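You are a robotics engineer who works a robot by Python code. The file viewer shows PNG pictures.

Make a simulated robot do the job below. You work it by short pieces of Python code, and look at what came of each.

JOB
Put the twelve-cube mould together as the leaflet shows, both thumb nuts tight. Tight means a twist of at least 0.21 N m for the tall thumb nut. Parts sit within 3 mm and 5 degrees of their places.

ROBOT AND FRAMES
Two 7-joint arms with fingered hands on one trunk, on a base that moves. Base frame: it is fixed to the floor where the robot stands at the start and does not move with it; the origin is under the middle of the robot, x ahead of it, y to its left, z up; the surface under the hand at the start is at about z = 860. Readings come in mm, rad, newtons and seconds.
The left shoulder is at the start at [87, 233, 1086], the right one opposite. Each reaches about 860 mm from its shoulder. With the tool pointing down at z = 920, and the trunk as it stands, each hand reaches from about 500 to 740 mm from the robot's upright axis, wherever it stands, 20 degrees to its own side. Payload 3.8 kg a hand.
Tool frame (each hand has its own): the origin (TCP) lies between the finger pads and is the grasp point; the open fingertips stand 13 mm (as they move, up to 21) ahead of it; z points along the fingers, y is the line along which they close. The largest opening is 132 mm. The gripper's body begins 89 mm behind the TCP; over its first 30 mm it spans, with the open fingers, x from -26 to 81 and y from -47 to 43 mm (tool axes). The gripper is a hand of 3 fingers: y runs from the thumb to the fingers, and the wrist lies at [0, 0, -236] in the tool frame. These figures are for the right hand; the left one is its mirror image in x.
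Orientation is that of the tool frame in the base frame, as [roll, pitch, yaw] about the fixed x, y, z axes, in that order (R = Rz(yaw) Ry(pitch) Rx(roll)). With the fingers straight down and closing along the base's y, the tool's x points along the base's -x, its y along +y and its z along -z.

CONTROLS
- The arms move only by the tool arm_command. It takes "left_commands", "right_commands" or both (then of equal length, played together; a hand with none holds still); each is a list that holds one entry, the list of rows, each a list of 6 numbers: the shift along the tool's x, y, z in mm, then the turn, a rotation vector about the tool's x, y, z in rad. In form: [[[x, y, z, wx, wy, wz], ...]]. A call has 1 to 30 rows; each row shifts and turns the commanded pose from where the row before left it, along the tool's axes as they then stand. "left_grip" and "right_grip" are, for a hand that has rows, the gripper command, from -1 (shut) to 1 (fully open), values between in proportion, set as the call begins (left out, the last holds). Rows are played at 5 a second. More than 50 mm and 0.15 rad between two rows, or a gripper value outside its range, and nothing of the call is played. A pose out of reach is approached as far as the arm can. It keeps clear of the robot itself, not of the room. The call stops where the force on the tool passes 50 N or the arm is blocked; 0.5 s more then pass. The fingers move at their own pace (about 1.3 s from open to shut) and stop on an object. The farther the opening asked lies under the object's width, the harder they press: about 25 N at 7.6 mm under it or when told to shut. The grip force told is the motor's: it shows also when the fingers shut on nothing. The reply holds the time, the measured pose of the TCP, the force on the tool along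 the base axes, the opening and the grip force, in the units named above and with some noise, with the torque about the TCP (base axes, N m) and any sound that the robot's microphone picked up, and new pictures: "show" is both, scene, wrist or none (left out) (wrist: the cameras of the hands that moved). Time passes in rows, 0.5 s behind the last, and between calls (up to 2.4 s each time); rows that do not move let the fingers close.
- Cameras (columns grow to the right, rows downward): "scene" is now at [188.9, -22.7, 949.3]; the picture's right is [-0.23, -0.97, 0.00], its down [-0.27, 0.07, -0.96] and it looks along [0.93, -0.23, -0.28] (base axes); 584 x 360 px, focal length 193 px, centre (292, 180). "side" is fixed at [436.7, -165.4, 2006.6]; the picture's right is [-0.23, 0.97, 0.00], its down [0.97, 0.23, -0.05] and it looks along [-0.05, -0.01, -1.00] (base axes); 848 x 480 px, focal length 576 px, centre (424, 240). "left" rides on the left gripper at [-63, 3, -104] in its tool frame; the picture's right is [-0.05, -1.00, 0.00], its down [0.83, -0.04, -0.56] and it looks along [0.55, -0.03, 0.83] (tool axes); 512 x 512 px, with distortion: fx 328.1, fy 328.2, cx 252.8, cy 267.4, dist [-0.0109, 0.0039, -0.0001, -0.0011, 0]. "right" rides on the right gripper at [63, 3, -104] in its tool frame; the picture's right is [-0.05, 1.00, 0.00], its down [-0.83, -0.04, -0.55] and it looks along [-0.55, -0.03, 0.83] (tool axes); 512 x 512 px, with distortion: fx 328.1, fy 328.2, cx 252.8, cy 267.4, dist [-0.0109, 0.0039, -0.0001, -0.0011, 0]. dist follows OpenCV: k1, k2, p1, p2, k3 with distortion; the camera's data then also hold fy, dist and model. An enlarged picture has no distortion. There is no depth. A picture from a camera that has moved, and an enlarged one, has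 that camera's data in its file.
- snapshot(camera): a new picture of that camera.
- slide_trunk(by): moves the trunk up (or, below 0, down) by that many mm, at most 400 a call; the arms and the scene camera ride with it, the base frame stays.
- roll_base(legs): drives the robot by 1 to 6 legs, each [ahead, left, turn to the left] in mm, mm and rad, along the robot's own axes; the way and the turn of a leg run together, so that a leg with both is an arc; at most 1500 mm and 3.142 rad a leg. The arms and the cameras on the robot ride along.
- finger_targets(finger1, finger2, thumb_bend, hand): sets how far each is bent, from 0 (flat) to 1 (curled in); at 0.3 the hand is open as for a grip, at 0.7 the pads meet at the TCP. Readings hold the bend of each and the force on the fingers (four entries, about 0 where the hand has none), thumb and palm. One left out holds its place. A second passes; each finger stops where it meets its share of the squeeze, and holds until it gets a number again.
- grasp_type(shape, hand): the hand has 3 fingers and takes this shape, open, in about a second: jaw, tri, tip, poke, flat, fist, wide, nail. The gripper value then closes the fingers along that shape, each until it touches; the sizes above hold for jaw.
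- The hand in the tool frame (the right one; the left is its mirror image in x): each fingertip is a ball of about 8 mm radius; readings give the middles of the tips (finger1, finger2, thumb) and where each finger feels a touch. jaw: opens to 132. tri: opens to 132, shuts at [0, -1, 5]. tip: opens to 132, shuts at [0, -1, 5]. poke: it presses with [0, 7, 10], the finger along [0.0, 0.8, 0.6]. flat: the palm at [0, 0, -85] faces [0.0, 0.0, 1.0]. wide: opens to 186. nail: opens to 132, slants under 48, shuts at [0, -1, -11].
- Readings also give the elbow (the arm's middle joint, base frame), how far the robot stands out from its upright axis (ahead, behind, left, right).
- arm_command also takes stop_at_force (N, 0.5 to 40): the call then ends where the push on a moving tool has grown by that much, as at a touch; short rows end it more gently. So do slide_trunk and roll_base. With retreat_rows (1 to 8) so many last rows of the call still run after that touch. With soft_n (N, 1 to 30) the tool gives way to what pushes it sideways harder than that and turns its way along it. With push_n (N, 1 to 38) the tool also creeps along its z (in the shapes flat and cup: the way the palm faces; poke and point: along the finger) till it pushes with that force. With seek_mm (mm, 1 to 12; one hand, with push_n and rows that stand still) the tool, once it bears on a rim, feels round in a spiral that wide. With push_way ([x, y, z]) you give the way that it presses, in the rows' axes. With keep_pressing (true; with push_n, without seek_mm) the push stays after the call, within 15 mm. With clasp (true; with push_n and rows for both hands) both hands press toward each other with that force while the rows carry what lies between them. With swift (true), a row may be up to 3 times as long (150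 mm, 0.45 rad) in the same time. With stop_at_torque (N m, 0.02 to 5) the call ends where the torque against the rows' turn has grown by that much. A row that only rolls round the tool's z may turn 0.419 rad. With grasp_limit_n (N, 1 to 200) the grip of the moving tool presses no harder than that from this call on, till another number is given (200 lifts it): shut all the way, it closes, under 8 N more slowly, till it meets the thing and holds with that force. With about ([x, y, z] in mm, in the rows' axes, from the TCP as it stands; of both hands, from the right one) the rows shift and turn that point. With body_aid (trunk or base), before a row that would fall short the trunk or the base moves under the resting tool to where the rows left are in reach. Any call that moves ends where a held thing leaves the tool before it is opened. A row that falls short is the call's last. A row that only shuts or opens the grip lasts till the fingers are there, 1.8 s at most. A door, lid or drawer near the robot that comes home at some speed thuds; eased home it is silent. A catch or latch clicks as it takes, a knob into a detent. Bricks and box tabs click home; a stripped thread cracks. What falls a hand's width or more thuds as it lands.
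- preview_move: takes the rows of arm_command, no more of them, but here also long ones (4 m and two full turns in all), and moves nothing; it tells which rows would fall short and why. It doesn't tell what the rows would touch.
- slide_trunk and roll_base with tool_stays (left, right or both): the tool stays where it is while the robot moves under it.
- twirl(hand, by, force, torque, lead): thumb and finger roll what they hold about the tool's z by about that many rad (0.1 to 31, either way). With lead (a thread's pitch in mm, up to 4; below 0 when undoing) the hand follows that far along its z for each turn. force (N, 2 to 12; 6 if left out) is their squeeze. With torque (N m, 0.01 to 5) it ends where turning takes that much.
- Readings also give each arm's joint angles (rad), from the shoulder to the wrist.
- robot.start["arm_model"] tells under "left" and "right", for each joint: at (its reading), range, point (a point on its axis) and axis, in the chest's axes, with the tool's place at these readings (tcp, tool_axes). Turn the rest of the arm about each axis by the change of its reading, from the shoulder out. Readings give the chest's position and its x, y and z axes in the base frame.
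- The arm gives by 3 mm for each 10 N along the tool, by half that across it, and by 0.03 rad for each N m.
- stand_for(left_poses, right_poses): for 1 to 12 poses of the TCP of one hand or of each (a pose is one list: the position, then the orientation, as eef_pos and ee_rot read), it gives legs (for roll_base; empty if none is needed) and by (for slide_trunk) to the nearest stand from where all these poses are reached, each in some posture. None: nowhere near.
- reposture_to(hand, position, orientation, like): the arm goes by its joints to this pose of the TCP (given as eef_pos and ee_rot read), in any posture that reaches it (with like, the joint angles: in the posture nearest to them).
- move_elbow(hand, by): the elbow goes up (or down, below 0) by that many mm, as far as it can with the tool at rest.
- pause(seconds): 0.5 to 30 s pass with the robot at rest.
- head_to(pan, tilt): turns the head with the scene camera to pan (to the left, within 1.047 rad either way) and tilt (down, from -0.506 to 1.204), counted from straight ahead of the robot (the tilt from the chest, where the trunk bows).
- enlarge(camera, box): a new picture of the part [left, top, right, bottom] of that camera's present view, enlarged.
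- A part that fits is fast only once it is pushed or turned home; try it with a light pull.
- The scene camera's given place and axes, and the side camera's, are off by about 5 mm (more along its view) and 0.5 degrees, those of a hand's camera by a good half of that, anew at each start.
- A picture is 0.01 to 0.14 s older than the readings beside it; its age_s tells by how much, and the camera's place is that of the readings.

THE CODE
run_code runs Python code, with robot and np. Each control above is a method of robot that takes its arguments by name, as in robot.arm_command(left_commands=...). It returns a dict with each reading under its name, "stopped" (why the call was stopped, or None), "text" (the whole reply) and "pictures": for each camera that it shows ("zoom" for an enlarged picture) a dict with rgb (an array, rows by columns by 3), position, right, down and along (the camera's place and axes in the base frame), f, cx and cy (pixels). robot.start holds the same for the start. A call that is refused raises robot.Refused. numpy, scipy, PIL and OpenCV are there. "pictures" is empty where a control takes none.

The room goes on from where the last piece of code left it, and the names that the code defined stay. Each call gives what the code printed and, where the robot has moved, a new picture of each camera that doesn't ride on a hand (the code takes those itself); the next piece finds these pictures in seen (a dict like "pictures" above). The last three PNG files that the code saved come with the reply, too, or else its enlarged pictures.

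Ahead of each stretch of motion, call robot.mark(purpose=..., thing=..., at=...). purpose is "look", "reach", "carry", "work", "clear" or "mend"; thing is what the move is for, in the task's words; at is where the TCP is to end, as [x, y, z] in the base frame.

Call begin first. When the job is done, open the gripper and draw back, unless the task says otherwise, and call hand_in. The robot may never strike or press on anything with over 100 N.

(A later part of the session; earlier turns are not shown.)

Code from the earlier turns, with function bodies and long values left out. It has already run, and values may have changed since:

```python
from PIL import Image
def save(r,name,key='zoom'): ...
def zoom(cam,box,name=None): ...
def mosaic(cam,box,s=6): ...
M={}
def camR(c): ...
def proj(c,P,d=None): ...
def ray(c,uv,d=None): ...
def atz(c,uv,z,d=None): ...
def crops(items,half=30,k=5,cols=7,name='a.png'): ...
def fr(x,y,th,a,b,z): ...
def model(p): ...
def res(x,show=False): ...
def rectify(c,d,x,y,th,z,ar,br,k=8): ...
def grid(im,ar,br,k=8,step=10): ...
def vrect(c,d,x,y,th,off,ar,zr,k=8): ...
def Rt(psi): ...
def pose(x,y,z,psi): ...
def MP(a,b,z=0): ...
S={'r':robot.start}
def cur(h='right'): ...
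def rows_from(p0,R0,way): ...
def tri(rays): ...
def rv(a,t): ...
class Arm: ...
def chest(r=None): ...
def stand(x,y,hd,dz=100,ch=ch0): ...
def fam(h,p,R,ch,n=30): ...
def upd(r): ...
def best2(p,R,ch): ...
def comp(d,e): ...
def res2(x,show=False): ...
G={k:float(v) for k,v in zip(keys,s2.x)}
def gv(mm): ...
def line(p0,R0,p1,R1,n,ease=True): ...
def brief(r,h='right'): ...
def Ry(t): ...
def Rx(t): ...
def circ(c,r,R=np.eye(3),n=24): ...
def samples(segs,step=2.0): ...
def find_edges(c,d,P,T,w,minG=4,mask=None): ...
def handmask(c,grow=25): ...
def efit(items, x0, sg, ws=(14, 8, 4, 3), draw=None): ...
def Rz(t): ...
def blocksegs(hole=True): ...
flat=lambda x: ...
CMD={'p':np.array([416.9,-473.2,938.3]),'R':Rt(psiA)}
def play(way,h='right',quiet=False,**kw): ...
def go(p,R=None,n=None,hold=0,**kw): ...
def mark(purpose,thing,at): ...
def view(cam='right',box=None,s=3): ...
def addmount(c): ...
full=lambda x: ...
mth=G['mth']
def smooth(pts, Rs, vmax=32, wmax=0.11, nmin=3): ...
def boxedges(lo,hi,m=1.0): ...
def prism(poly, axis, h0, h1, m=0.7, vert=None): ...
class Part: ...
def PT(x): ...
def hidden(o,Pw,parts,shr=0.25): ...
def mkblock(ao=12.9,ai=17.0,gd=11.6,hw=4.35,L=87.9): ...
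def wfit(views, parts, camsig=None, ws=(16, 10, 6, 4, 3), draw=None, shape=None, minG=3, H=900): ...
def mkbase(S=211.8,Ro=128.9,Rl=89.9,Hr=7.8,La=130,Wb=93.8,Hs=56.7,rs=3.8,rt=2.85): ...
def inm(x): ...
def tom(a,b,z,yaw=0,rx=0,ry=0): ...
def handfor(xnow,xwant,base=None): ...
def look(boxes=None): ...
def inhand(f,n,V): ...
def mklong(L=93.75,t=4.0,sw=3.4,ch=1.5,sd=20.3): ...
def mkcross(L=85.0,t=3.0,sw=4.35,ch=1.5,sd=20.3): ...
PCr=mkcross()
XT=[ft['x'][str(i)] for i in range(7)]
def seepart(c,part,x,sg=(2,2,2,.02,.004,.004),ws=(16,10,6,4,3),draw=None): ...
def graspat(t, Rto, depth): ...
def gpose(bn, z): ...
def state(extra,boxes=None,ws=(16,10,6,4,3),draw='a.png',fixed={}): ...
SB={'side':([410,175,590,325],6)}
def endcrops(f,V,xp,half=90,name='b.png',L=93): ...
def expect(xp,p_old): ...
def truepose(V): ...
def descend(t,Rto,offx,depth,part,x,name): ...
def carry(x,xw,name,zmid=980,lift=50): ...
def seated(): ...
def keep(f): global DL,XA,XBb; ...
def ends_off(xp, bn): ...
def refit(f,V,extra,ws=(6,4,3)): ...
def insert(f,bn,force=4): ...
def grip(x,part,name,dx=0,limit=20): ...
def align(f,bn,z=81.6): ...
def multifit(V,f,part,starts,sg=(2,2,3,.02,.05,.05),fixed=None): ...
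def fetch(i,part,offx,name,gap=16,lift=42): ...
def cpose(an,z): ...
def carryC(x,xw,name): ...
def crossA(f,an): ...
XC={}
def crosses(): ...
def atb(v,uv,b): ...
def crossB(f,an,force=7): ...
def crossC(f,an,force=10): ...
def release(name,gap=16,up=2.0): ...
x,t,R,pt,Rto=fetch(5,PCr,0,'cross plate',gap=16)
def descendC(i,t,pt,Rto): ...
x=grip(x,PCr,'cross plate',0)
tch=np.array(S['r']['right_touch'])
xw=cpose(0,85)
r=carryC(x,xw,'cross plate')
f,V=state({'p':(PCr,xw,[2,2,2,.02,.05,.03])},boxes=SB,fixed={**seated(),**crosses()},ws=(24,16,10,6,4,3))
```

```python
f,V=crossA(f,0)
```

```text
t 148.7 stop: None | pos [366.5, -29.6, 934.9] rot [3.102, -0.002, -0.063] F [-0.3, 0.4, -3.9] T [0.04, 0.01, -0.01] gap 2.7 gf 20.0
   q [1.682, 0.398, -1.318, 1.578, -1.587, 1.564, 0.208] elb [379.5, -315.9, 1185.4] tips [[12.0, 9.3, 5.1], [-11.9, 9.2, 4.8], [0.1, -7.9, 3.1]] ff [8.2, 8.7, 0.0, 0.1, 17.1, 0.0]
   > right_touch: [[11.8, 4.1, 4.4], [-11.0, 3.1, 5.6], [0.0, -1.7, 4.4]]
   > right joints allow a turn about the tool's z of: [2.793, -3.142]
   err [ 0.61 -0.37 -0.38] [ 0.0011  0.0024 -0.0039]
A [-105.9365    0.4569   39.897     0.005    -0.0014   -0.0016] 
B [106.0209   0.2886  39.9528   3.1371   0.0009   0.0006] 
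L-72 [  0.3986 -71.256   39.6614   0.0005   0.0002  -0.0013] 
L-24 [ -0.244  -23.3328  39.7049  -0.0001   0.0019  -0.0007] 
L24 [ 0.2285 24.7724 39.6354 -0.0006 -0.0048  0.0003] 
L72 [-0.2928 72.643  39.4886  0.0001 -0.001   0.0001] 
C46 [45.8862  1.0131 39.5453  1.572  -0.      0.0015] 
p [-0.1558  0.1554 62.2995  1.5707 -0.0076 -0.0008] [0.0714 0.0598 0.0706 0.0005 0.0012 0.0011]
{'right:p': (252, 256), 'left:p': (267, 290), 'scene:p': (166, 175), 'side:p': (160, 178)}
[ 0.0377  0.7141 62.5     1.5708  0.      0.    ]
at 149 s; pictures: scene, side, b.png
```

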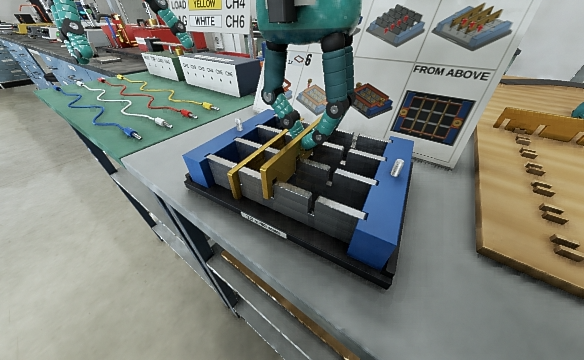

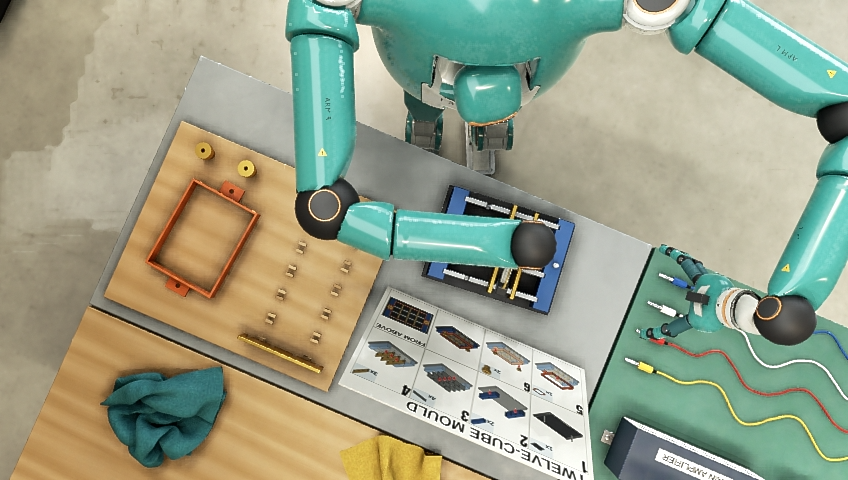

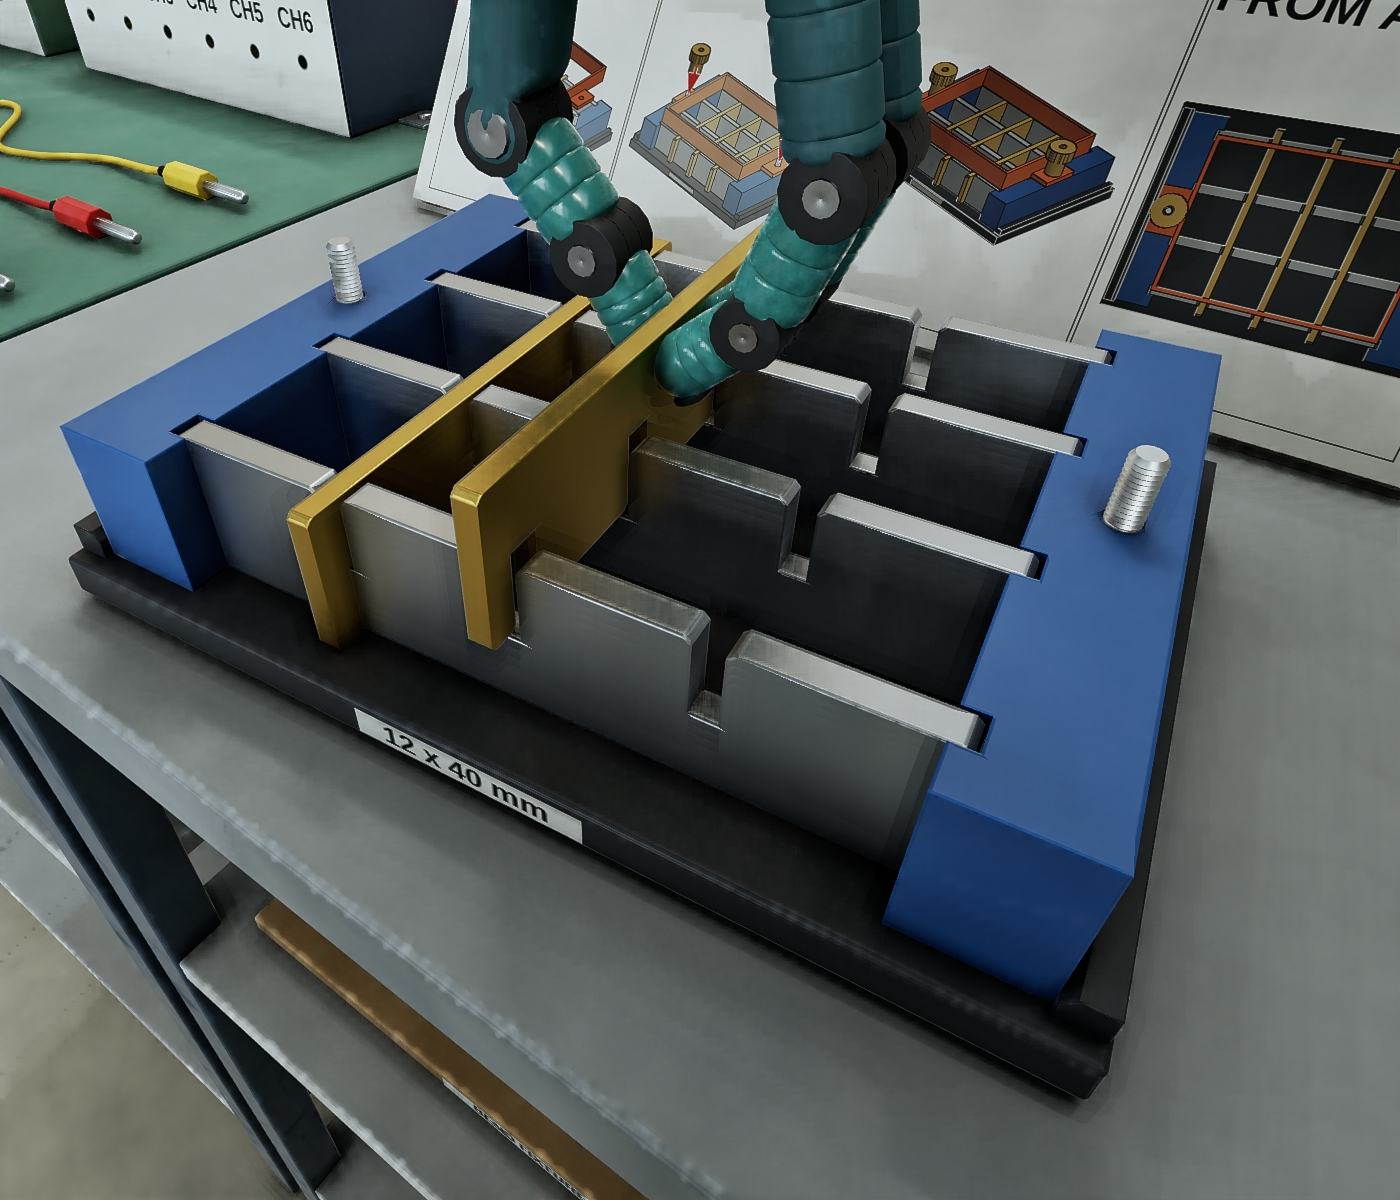

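```python
f,V=crossB(f,0,force=10)
```

```text
t 150.9 stop: None | pos [366.4, -29.7, 911.8] rot [3.093, -0.005, -0.063] F [0.5, -0.5, -1.2] T [0.0, 0.03, 0.0] gap 2.8 gf 20.2
   q [1.653, 0.38, -1.349, 1.566, -1.62, 1.538, 0.208] elb [381.4, -316.8, 1173.9] tips [[12.8, 8.0, 3.5], [-11.9, 9.2, 4.8], [0.1, -7.9, 3.1]] ff [8.7, 9.2, 0.0, 0.0, 17.7, 0.0]
   > right_touch: [[11.9, 3.8, 3.8], [-10.8, 2.2, 4.6], [0.1, -2.1, 3.8]]
   > right joints allow a turn about the tool's z of: [2.793, -3.142]
   err [ 1.05 -0.69  0.73] [-0.0004  0.0001 -0.004 ]
A [-105.9404    0.448    39.8835    0.0052   -0.0013   -0.0017] 
B [106.0399   0.281   39.9542   3.1368   0.0009   0.0005] 
L-72 [  0.389  -71.2485  39.6601   0.0006  -0.001   -0.0014] 
L-24 [ -0.2158 -23.3268  39.6985  -0.0001   0.0016  -0.0007] 
L24 [ 0.1789 24.8199 39.6513 -0.0009 -0.0062  0.0002] 
L72 [-0.2965 72.6625 39.5001 -0.0002 -0.0016  0.0003] 
C46 [45.8988  1.0152 39.557   1.572  -0.0001  0.0014] 
p [ 0.0716  0.6214 39.5916  1.5736 -0.0012  0.0012] [0.0814 0.0548 0.0749 0.0006 0.0019 0.0011]
{'right:p': (159, 186), 'left:p': (149, 153), 'scene:p': (128, 143), 'side:p': (143, 156)}
[ 0.0529  0.7066 39.6     1.5708  0.      0.    ]
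at 151 s; pictures: scene, side, b.png
```

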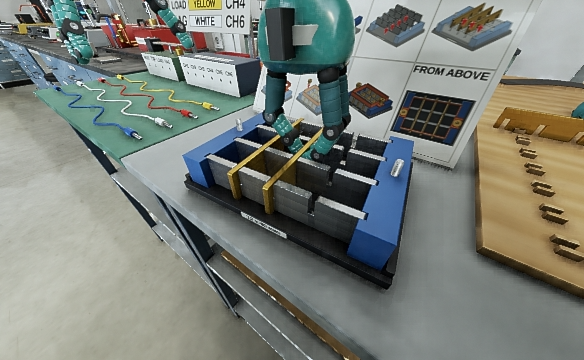

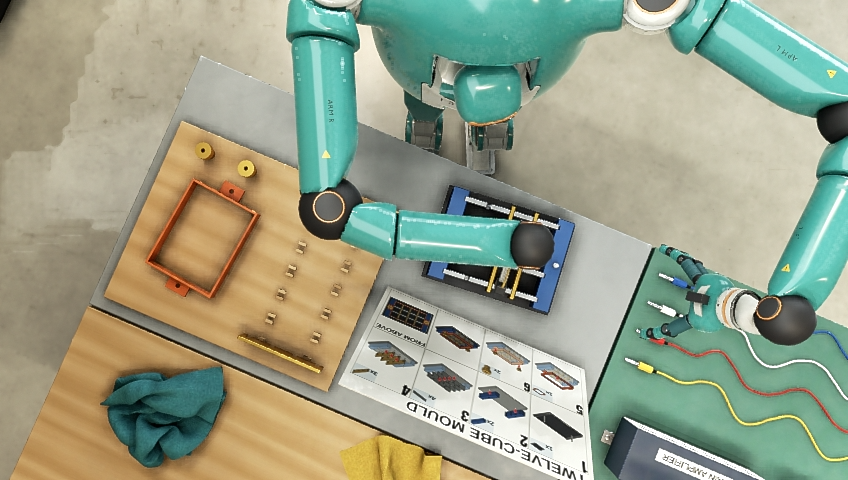

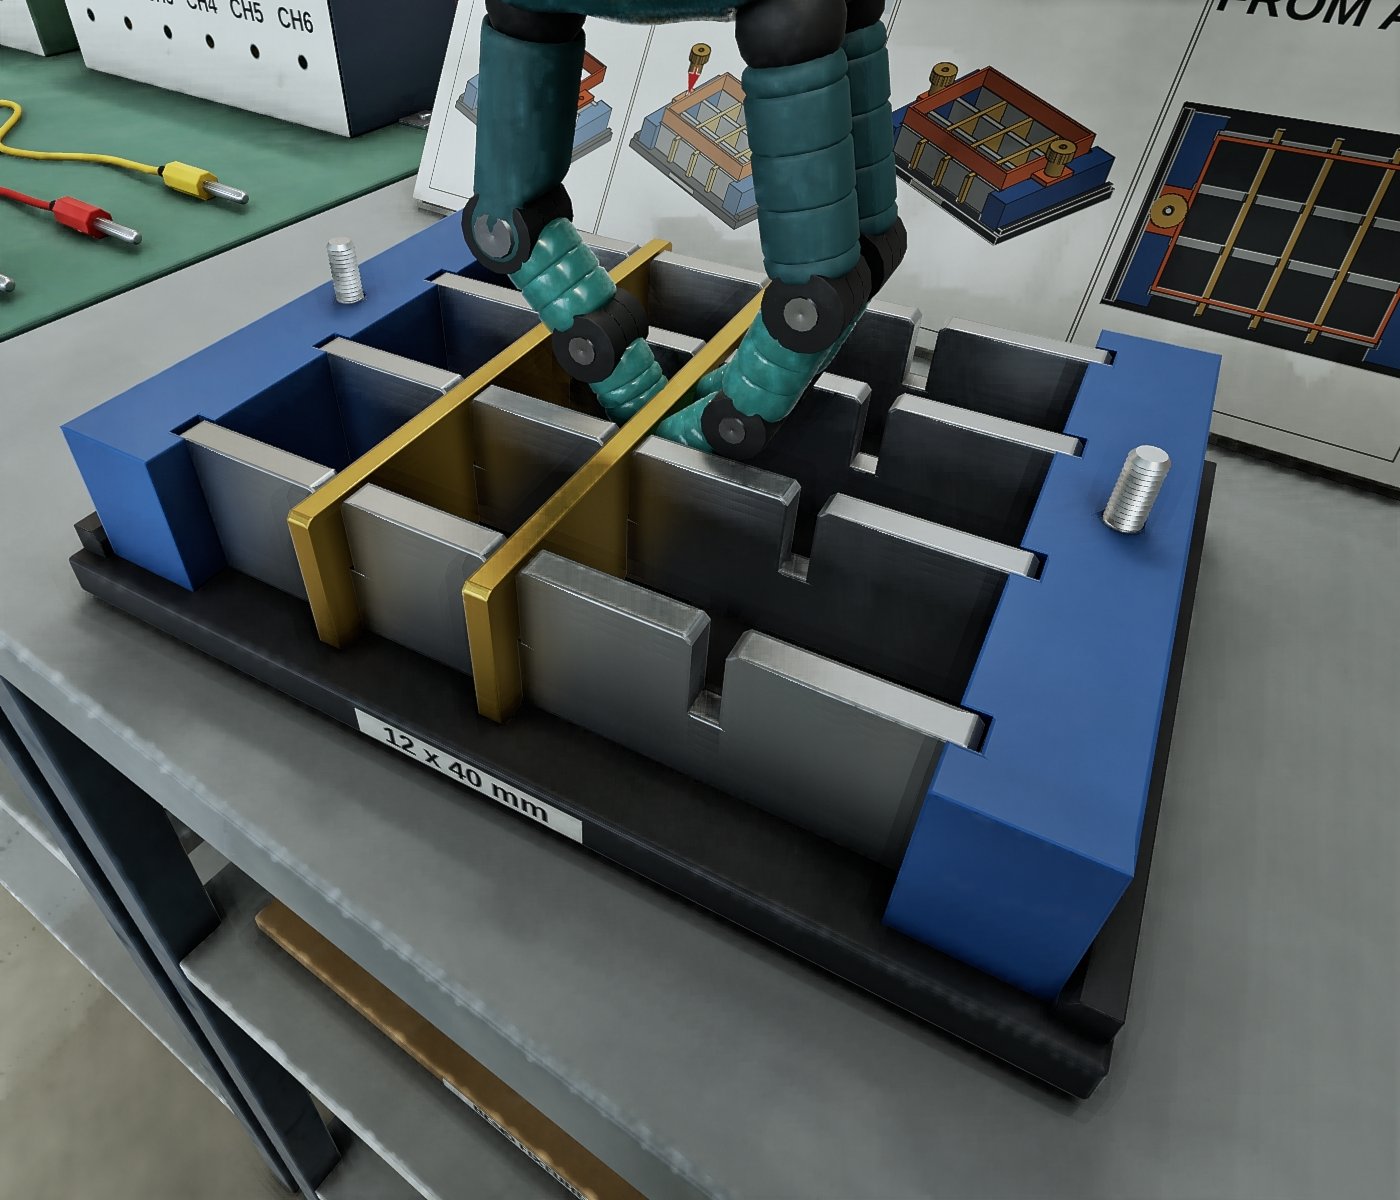

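```python
XC[0]=f['x']['p'].copy()
r=release('cross plate'); print(r['right_finger forces'])
assert max(r['right_finger forces'])<3
x,t,R,pt,Rto=fetch(6,PCr,0,'cross plate',gap=16)
x,d=descendC(6,t,pt,Rto)
```

```text
t 152.2 stop: None | pos [366.3, -29.5, 911.2] rot [3.094, -0.007, -0.062] F [-0.5, 0.8, 0.3] T [0.0, -0.03, 0.01] gap 16.8 gf 0.1
   q [1.653, 0.379, -1.351, 1.566, -1.621, 1.536, 0.208] elb [381.4, -316.8, 1173.9] tips [[12.0, 16.4, 5.2], [-12.4, 16.6, 5.2], [0.1, -17.0, 3.4]] ff [0.0, 0.0, 0.0, 0.1, 0.0, 0.0]
   > left_mean force: [0.12, 0.06, 0.21]
   > right_mean force: [0.17, -0.12, 0.39]
   > right joints allow a turn about the tool's z of: [2.793, -3.142]
   err [ 0.95 -0.49  0.13] [ 0.0004 -0.0019 -0.003 ]
[0.0, 0.0, 0.0, 0.1, 0.0, 0.0]
16 every row is in reach
right fingertips at the last pose, as now bent (base frame): [[636.0, -405.0, 926.0], [640.0, -381.0, 926.0], [670.0, -399.0, 927.0]]
t 155.9 stop: None | pos [653.7, -396.0, 932.4] rot [3.137, -0.006, -1.741] F [-0.1, -0.2, 0.0] T [0.02, -0.03, -0.01] gap 16.4 gf 0.2
   q [1.504, 0.923, -1.262, 0.852, -1.536, 1.518, 0.607] elb [373.3, -493.6, 1181.7] tips [[12.2, 15.8, 6.0], [-12.4, 16.6, 5.2], [0.1, -17.0, 3.4]] ff [0.0, 0.0, 0.0, 0.1, 0.0, 0.0]
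   > right joints allow a turn about the tool's z of: [2.269, -3.491]
   err [-0.27  0.03  2.4 ] [-0.0051  0.0055  0.0021]
part [ 655.0227 -395.8396  912.2718    1.3995   -0.002    -0.0003] {'right:p': (301, 321)} in tool [-0.76 -0.77 17.94] tool [ 654.19 -396.38  930.22]
plate in tool [-0.3937 -0.7735 17.4193]
t 157.1 stop: None | pos [653.4, -396.4, 909.1] rot [3.14, -0.003, -1.739] F [-0.3, -0.1, 0.2] T [-0.02, -0.01, 0.0] gap 16.4 gf 0.0
   q [1.473, 0.904, -1.269, 0.836, -1.545, 1.48, 0.6] elb [372.3, -492.5, 1173.4] tips [[12.2, 15.8, 6.0], [-12.4, 16.6, 5.2], [0.1, -17.0, 3.4]] ff [0.0, 0.1, 0.1, 0.0, 0.0, 0.0]
   > right joints allow a turn about the tool's z of: [2.269, -3.491]
   err [-1.33 -0.54  0.82] [-0.0027  0.0021  0.0041]
part [ 653.2218 -396.8743  912.2984    1.3993    0.002     0.0004] {'right:p': (252, 302)} in tool [ 1.17 -0.31 -4.74] tool [ 653.09 -395.69  907.55]
plate in tool [ 0.2088 -0.9128 -5.2503]
at 157 s; pictures: scene, side, a.png
```

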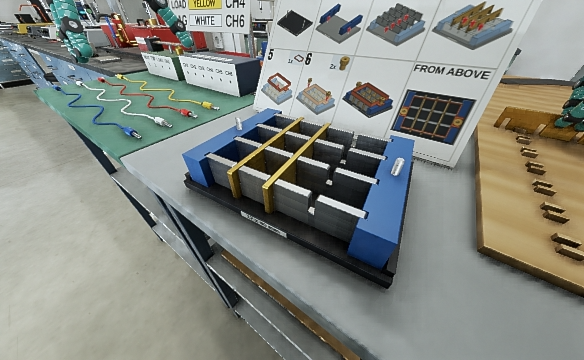

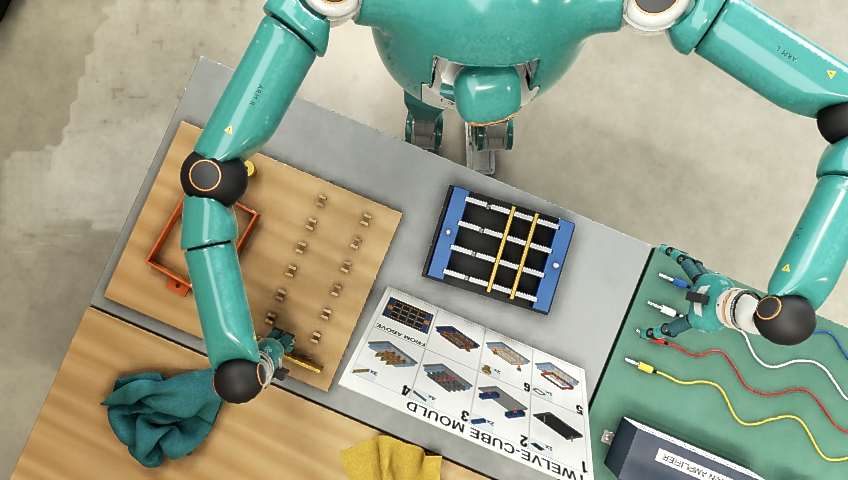

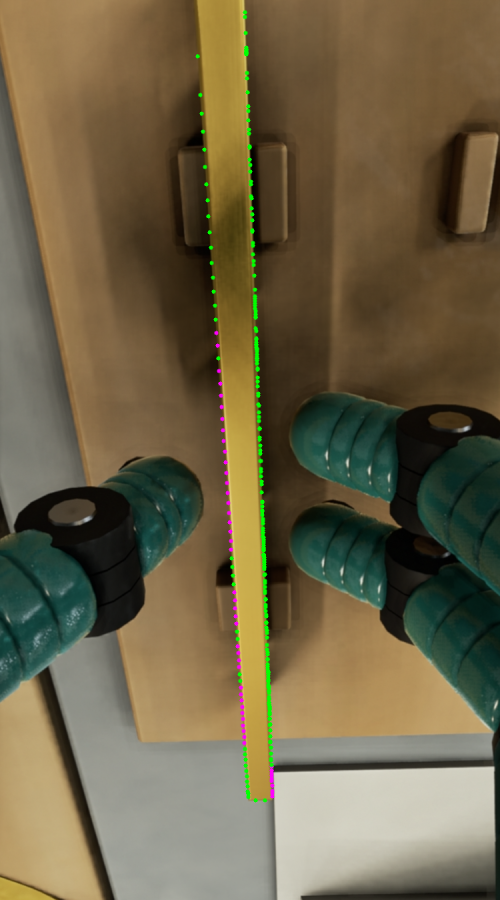

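```python
x=grip(x,PCr,'cross plate',0)
tch=np.array(S['r']['right_touch']); assert len(tch)==3,tch
x[:3]=[XT[6][0]+.6,XT[6][1],912.6]; x[3]=XT[6][3]-0.012; x[4]=-0.045; x[5]=0
xw=cpose(-46,85.5)
r=carryC(x,xw,'cross plate')
f,V=state({'p':(PCr,xw,[2,2,2,.02,.05,.03])},boxes=SB,fixed={**seated(),**crosses()},ws=(24,16,10,6,4,3)); keep(f); print(inm(xw)); print(inhand(f,'p',V)[:2])
```

```text
t 158.2 stop: None | pos [653.3, -396.4, 909.0] rot [3.14, -0.007, -1.74] F [0.4, 0.0, -0.2] T [-0.02, 0.01, 0.0] gap 0.5 gf 19.5
   q [1.473, 0.904, -1.269, 0.836, -1.545, 1.482, 0.602] elb [371.9, -491.7, 1170.2] tips [[11.4, 8.4, 5.2], [-11.9, 8.5, 5.1], [-0.6, -10.3, 3.5]] ff [7.4, 6.1, 0.0, 0.0, 13.2, 0.1]
   > left_mean force: [-0.16, -0.15, -0.05]
   > right_mean force: [-0.14, 0.29, 0.17]
   > right_touch: [[11.9, 2.3, 6.1], [-12.3, 2.9, 4.8], [0.0, -2.4, 4.1]]
   > right joints allow a turn about the tool's z of: [2.269, -3.491]
   err [-1.43 -0.54  0.72] [-0.0066  0.0028  0.0031]
part [ 653.5388 -397.4219  912.3436    1.4027   -0.0027   -0.0029] {'right:p': (185, 252)} in tool [ 1.72 -0.75 -4.87] tool [ 653.07 -395.62  907.47]
21 every row is in reach
right fingertips at the last pose, as now bent (base frame): [[373.0, -85.0, 953.0], [349.0, -83.0, 954.0], [362.0, -66.0, 954.0]]
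t 162.9 stop: None | pos [360.9, -76.8, 958.3] rot [3.089, 0.005, -0.069] F [0.0, 0.7, -2.4] T [0.0, 0.01, 0.04] gap 0.9 gf 20.5
   q [1.677, 0.541, -1.274, 1.752, -1.543, 1.613, 0.25] elb [387.6, -362.7, 1195.7] tips [[11.4, 8.4, 5.2], [-11.9, 8.5, 5.1], [0.1, -8.8, 4.3]] ff [9.1, 8.8, 0.0, 0.1, 17.9, 0.1]
   > right_touch: [[11.1, 2.6, 5.5], [-12.2, 2.6, 4.1], [-0.1, -3.1, 3.8]]
   > right joints allow a turn about the tool's z of: [2.793, -3.142]
   err [-0.41 -0.62  0.43] [-0.0073  0.005  -0.0041]
A [-105.9234    0.4619   39.8972    0.0052   -0.0011   -0.0017] 
B [106.0288   0.3018  39.9401   3.1373   0.0009   0.0004] 
L-72 [  0.3427 -71.2467  39.6936   0.0006  -0.0004  -0.0012] 
L-24 [ -0.2446 -23.2973  39.7072   0.0002   0.0003  -0.0007] 
L24 [ 0.2202 24.8092 39.6544 -0.0012 -0.0055  0.0004] 
L72 [-0.3154 72.6981 39.4849 -0.0002 -0.0035 -0.0001] 
C46 [45.8856  1.0442 39.5688  1.5724 -0.0007  0.0015] 
C0 [-0.0063  0.7399 39.6119  1.5734  0.0023  0.0012] 
p [-46.2239   0.9059  85.528    1.5865  -0.0086  -0.0092] [0.0808 0.0647 0.078  0.0005 0.0015 0.001 ]
{'right:p': (134, 177), 'left:p': (300, 335), 'scene:p': (243, 248), 'side:p': (141, 168)}
[-45.9537   0.7337  85.5      1.5708   0.       0.    ]
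(array([-0.1524, -0.3725, -3.9583]), array([[-1.    ,  0.0072,  0.0031],
       [ 0.0074,  0.9982,  0.0591],
       [-0.0027,  0.0592, -0.9982]]))
at 163 s; pictures: scene, side
```

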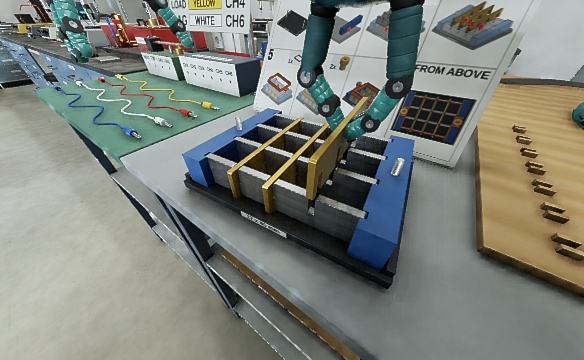

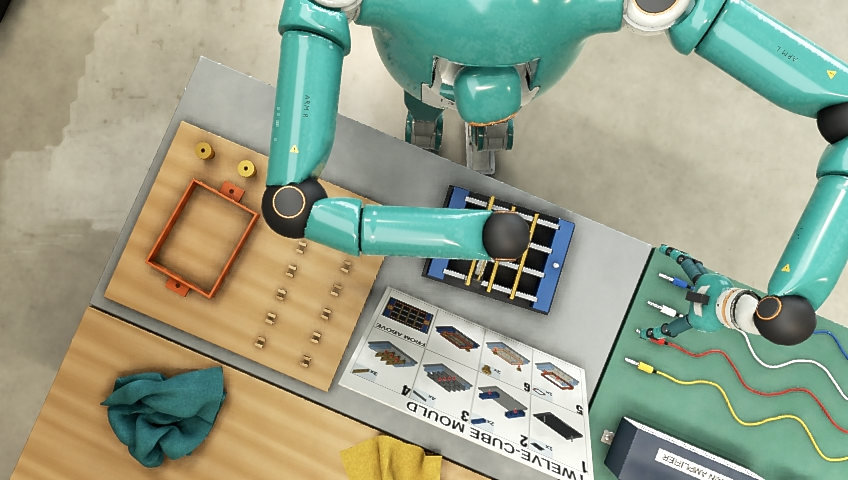

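```python
f,V=crossA(f,-46)
```

```text
t 164.9 stop: None | pos [361.9, -76.3, 936.6] rot [3.087, -0.008, -0.077] F [0.2, -1.0, -2.3] T [-0.02, 0.02, 0.06] gap 0.8 gf 20.9
   q [1.648, 0.527, -1.307, 1.754, -1.59, 1.585, 0.267] elb [386.1, -360.5, 1185.6] tips [[11.4, 8.4, 5.2], [-11.9, 8.5, 5.1], [0.1, -8.8, 4.3]] ff [9.2, 8.8, 0.0, 0.2, 18.2, 0.0]
   > right_touch: [[10.9, 3.2, 4.4], [-12.4, 2.3, 4.5], [-0.5, -2.3, 3.6]]
   > right joints allow a turn about the tool's z of: [2.618, -3.142]
   err [ 0.38 -0.31  1.76] [-0.001   0.0008  0.0035]
A [-105.9359    0.4993   39.8999    0.0051   -0.001    -0.0016] 
B [106.0363   0.3023  39.9439   3.1373   0.0009   0.0004] 
L-72 [  0.3672 -71.233   39.7119   0.0006  -0.0008  -0.0012] 
L-24 [ -0.2672 -23.2926  39.7218   0.0002   0.0006  -0.0008] 
L24 [ 0.2187 24.7871 39.628  -0.0013 -0.0054  0.0005] 
L72 [-0.3364 72.6931 39.4841 -0.0001 -0.0037 -0.0003] 
C46 [45.9015  1.0043 39.5656  1.5723 -0.002   0.0015] 
C0 [-0.0178  0.7472 39.6149  1.5737  0.0013  0.0012] 
p [-45.97     0.9238  62.9623   1.5791  -0.0127   0.0024] [0.0865 0.0571 0.0816 0.0005 0.0013 0.0011]
{'right:p': (188, 202), 'left:p': (209, 270), 'scene:p': (170, 223), 'side:p': (133, 168)}
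[-45.9863   0.7476  62.5      1.5708   0.       0.    ]
at 165 s; pictures: scene, side, b.png
```

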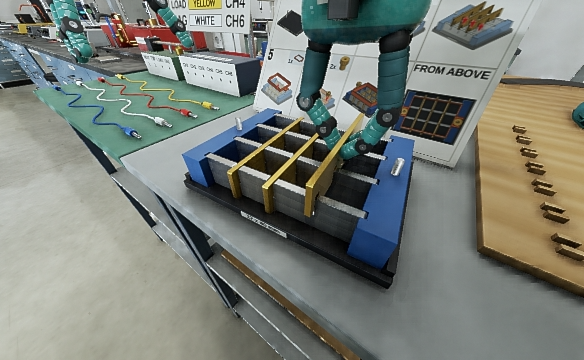

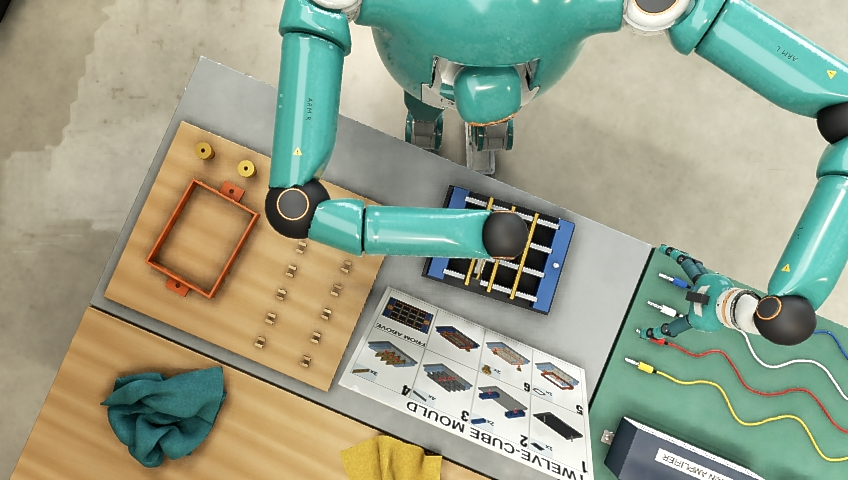

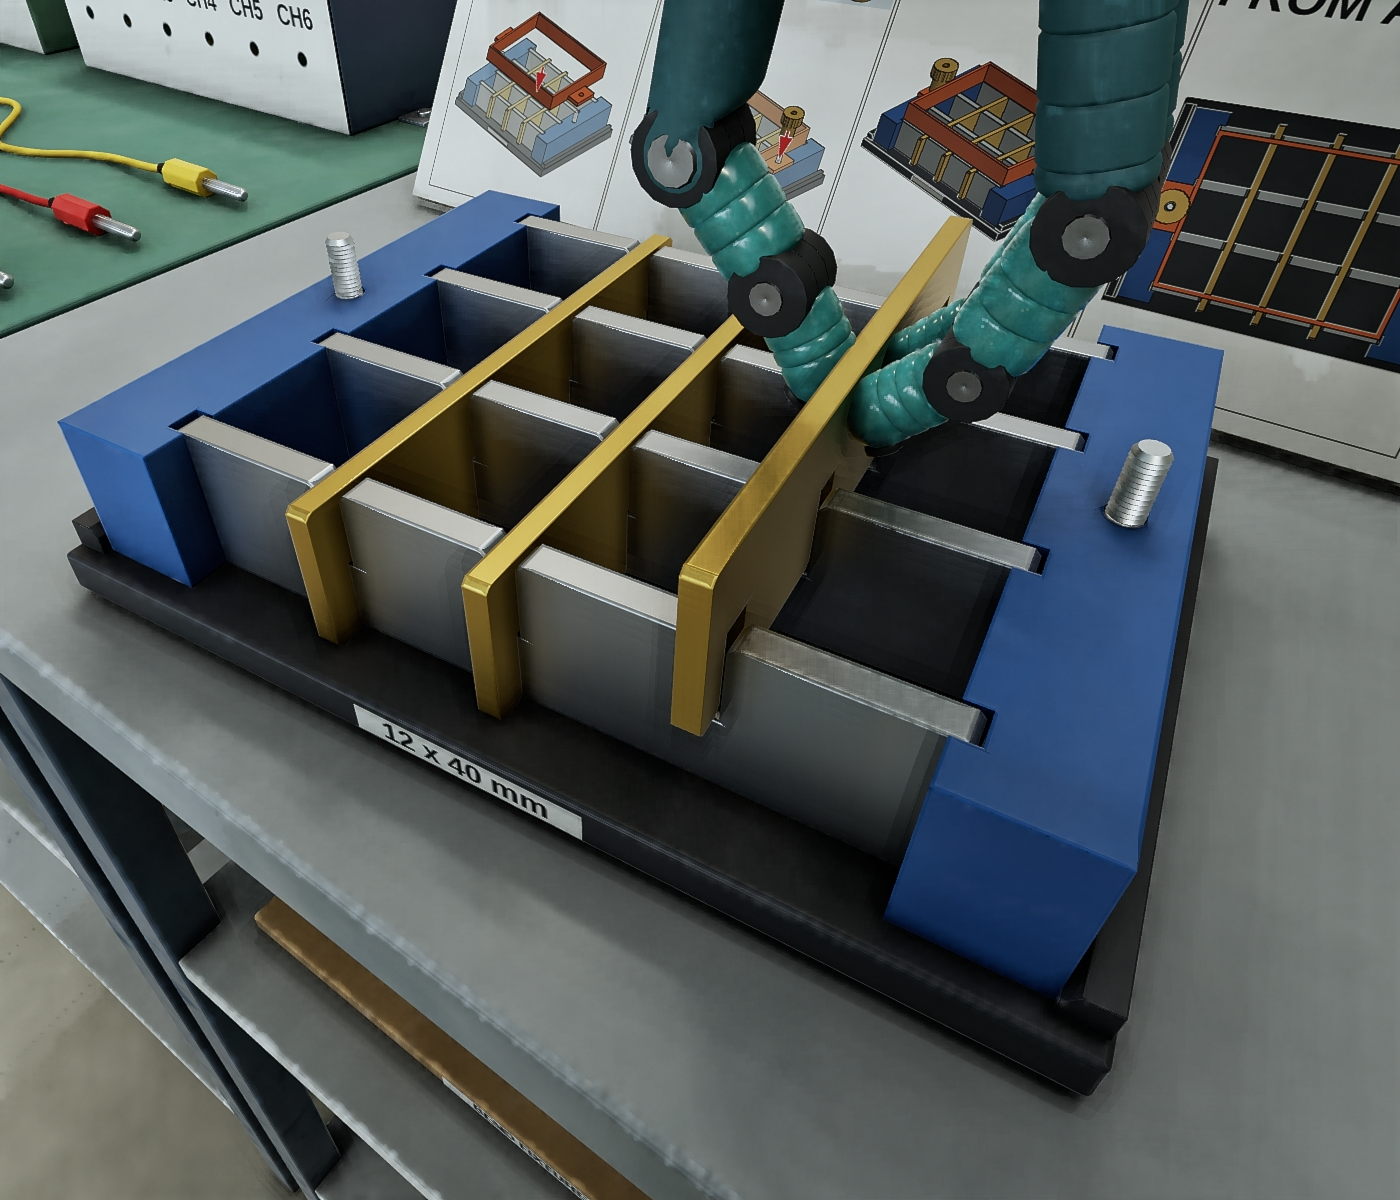

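```python
f,V=crossB(f,-46,force=10)
```

```text
t 167.2 stop: None | pos [362.4, -76.9, 911.6] rot [3.076, -0.005, -0.086] F [-0.2, -0.5, 1.3] T [-0.02, 0.01, 0.0] gap 0.9 gf 19.5
   q [1.616, 0.504, -1.34, 1.731, -1.625, 1.562, 0.265] elb [389.3, -360.3, 1171.5] tips [[11.7, 7.8, 5.0], [-11.9, 8.5, 5.1], [0.1, -8.8, 4.3]] ff [10.0, 9.6, 0.0, 0.0, 19.5, 0.0]
   > right_touch: [[10.9, 3.5, 5.0], [-12.0, 2.8, 5.3], [0.0, -2.8, 4.3]]
   > right joints allow a turn about the tool's z of: [2.793, -3.142]
   err [ 0.72 -0.82  1.62] [0.0009 0.0014 0.0028]
A [-105.9532    0.4641   39.8844    0.0051   -0.001    -0.0015] 
B [106.0438   0.3131  39.9544   3.1374   0.0009   0.0003] 
L-72 [  0.3744 -71.2455  39.6978   0.0008  -0.0015  -0.0014] 
L-24 [ -0.2645 -23.3016  39.7358   0.0003   0.0004  -0.0007] 
L24 [ 0.1756 24.8049 39.621  -0.0013 -0.0072  0.0003] 
L72 [-0.315  72.6923 39.4822 -0.0003 -0.0042 -0.0002] 
C46 [45.8983  1.0211 39.5596  1.5723 -0.0004  0.0014] 
C0 [ 0.019   0.7212 39.5585  1.5736  0.0019  0.001 ] 
p [-45.9499   0.6588  39.6483   1.5728  -0.0026   0.0003] [0.0928 0.0511 0.09   0.0005 0.0016 0.0013]
{'right:p': (179, 184), 'left:p': (137, 142), 'scene:p': (186, 194), 'side:p': (145, 155)}
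[-45.9846   0.7453  39.6      1.5708   0.       0.    ]
at 167 s; pictures: scene, side, b.png
```

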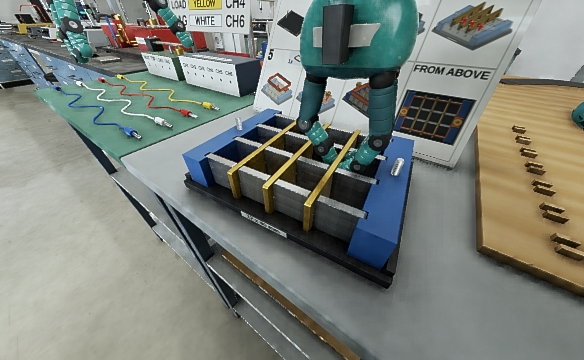

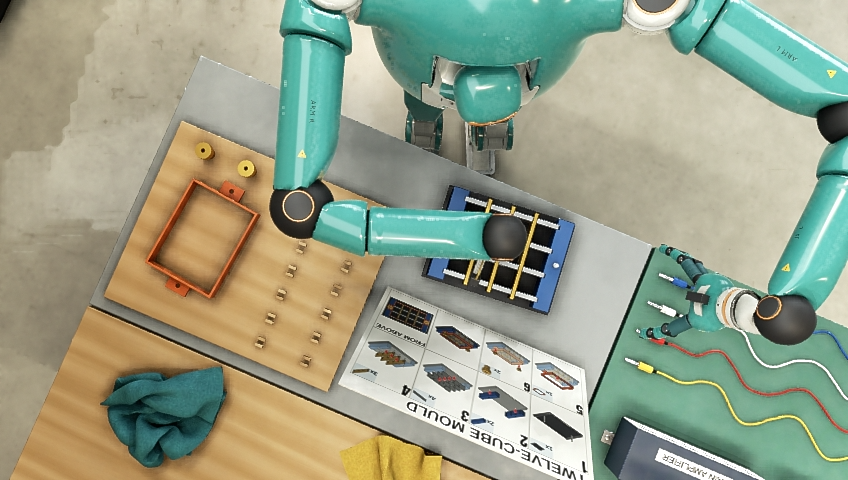

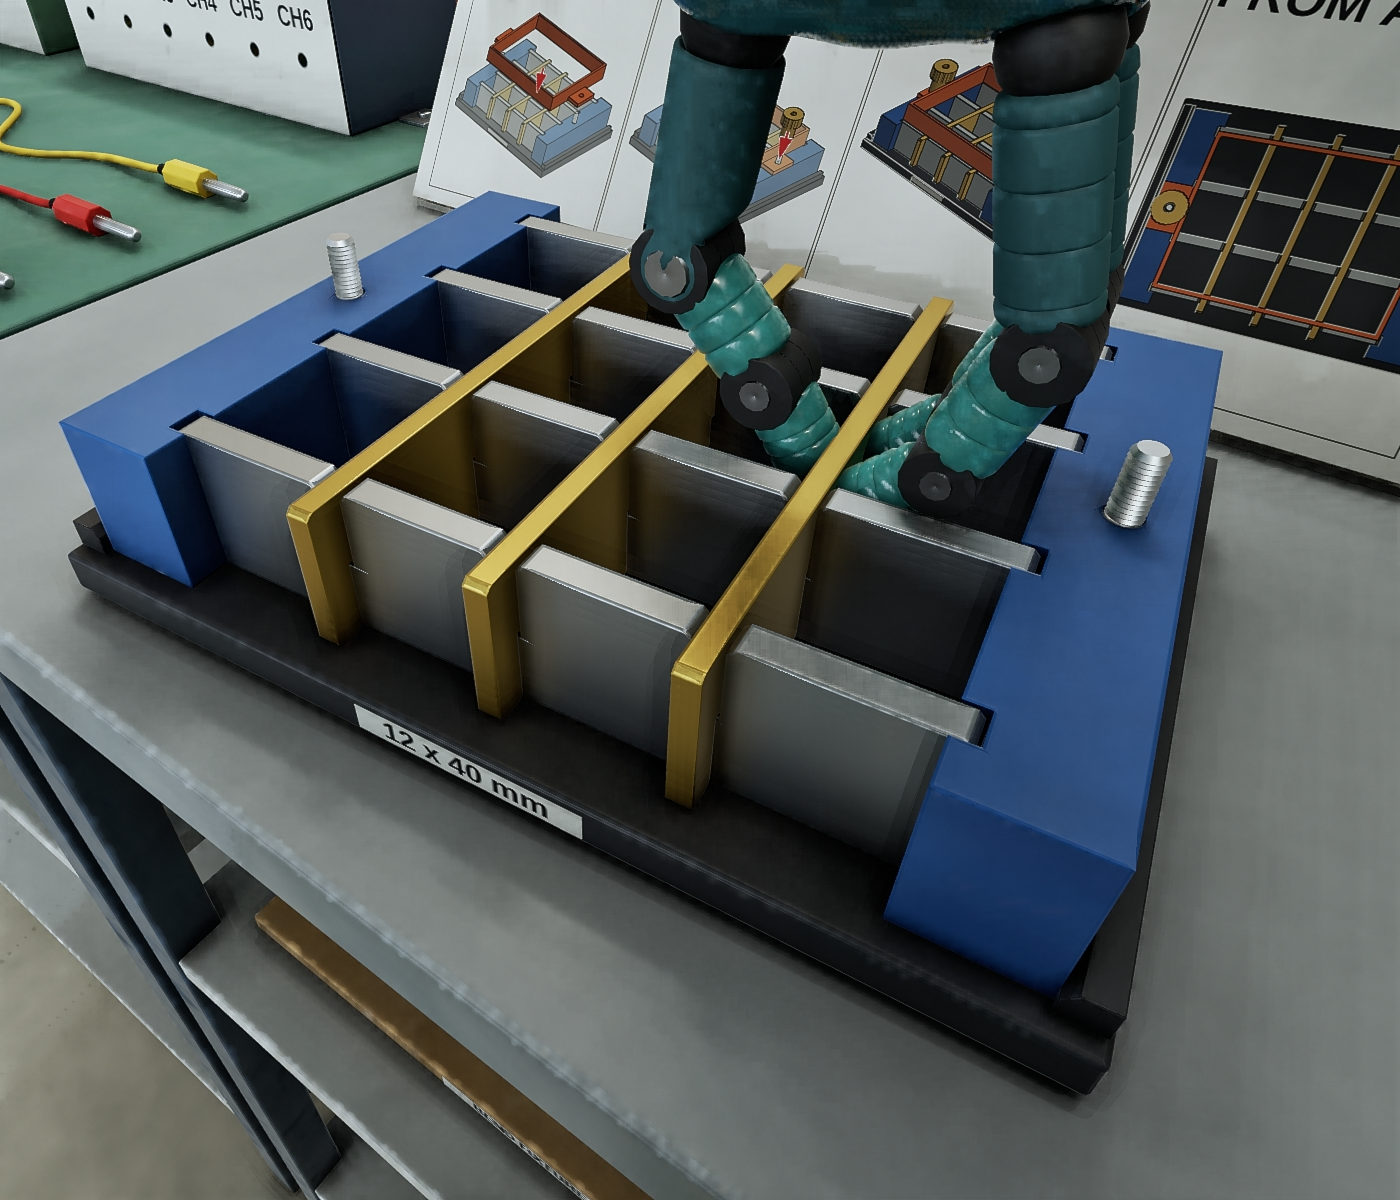

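```python
XC[-46]=f['x']['p'].copy()
r=release('cross plate'); print(r['right_finger forces'])
assert max(r['right_finger forces'])<3
p0=CMD['p'].copy()
r=go(p0+[0,0,45],Rt(mth+np.pi),n=3,quiet=True)
psiF=G['Fth']+1.5*np.pi; RF=Rt(psiF); p1=np.array([G['Fx'],G['Fy'],935.])
way=smooth([CMD['p'],[385,-230,978],[455,-520,965],p1],[CMD['R'],Rt(4.57),RF,RF],vmax=42)
pv=robot.preview_move(right_commands=[rows_from(CMD['p'],CMD['R'],way)]); print(len(way),pv['text'][:300]); assert 'every row' in pv['text']
mark('reach','frame',p1)
r=play(way,right_grip=1)
r=upd(robot.grasp_type(shape='wide',hand='right')); brief(r)
c=view('right',[0,0,512,512]); addmount(c); M['preF']=c; Image.fromarray(c['rgb']).save('a.png')
zoom('side',[130,165,290,310],'b')
```

```text
t 168.8 stop: None | pos [362.4, -77.0, 911.7] rot [3.076, -0.003, -0.086] F [-0.3, 0.8, -0.2] T [0.01, -0.01, -0.03] gap 17.1 gf 0.1
   q [1.618, 0.506, -1.339, 1.731, -1.625, 1.562, 0.267] elb [389.3, -360.3, 1171.5] tips [[11.9, 16.1, 5.0], [-12.4, 16.6, 5.3], [0.6, -17.5, 4.4]] ff [0.1, 0.1, 0.1, 0.0, 0.0, 0.1]
   > left_mean force: [-0.08, -0.17, 0.12]
   > right_mean force: [0.05, 0.05, 0.05]
   > right joints allow a turn about the tool's z of: [2.793, -3.142]
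   err [ 0.72 -0.92  1.72] [0.001  0.0034 0.0028]
[0.1, 0.1, 0.1, 0.0, 0.0, 0.1]
13 every row is in reach
right fingertips at the last pose, as now bent (base frame): [[480.0, -616.0, 932.0], [457.0, -609.0, 932.0], [478.0, -581.0, 933.0]]
t 172.9 stop: None | pos [473.5, -597.8, 936.6] rot [3.137, 0.006, -0.275] F [-0.1, -0.4, -0.4] T [0.01, 0.01, 0.03] gap 131.7 gf 0.1
   q [1.096, 1.751, -1.154, 1.677, -1.368, 1.311, -0.899] elb [196.0, -683.0, 1245.0] tips [[12.3, 73.9, 4.6], [-11.8, 74.3, 4.5], [-0.3, -74.5, 3.8]] ff [0.0, 0.1, 0.1, 0.1, 0.0, 0.0]
   > right joints allow a turn about the tool's z of: [3.84, -2.094]
   err [ 0.05 -0.42  1.6 ] [-0.0028  0.007   0.0029]
t 173.8 stop: None | pos [473.6, -597.8, 936.6] rot [3.137, 0.004, -0.275] F [-0.7, 0.8, 0.5] T [0.01, -0.01, 0.01] gap 185.8 gf 0.0
   q [1.098, 1.751, -1.154, 1.677, -1.37, 1.311, -0.895] elb [196.0, -683.0, 1245.0] tips [[11.7, 101.8, -12.7], [-12.1, 101.1, -12.5], [-0.2, -102.5, -14.7]] ff [0.0, 0.1, 0.0, 0.1, 0.1, 0.0]
at 174 s; pictures: scene, side, a.png, b.png
```

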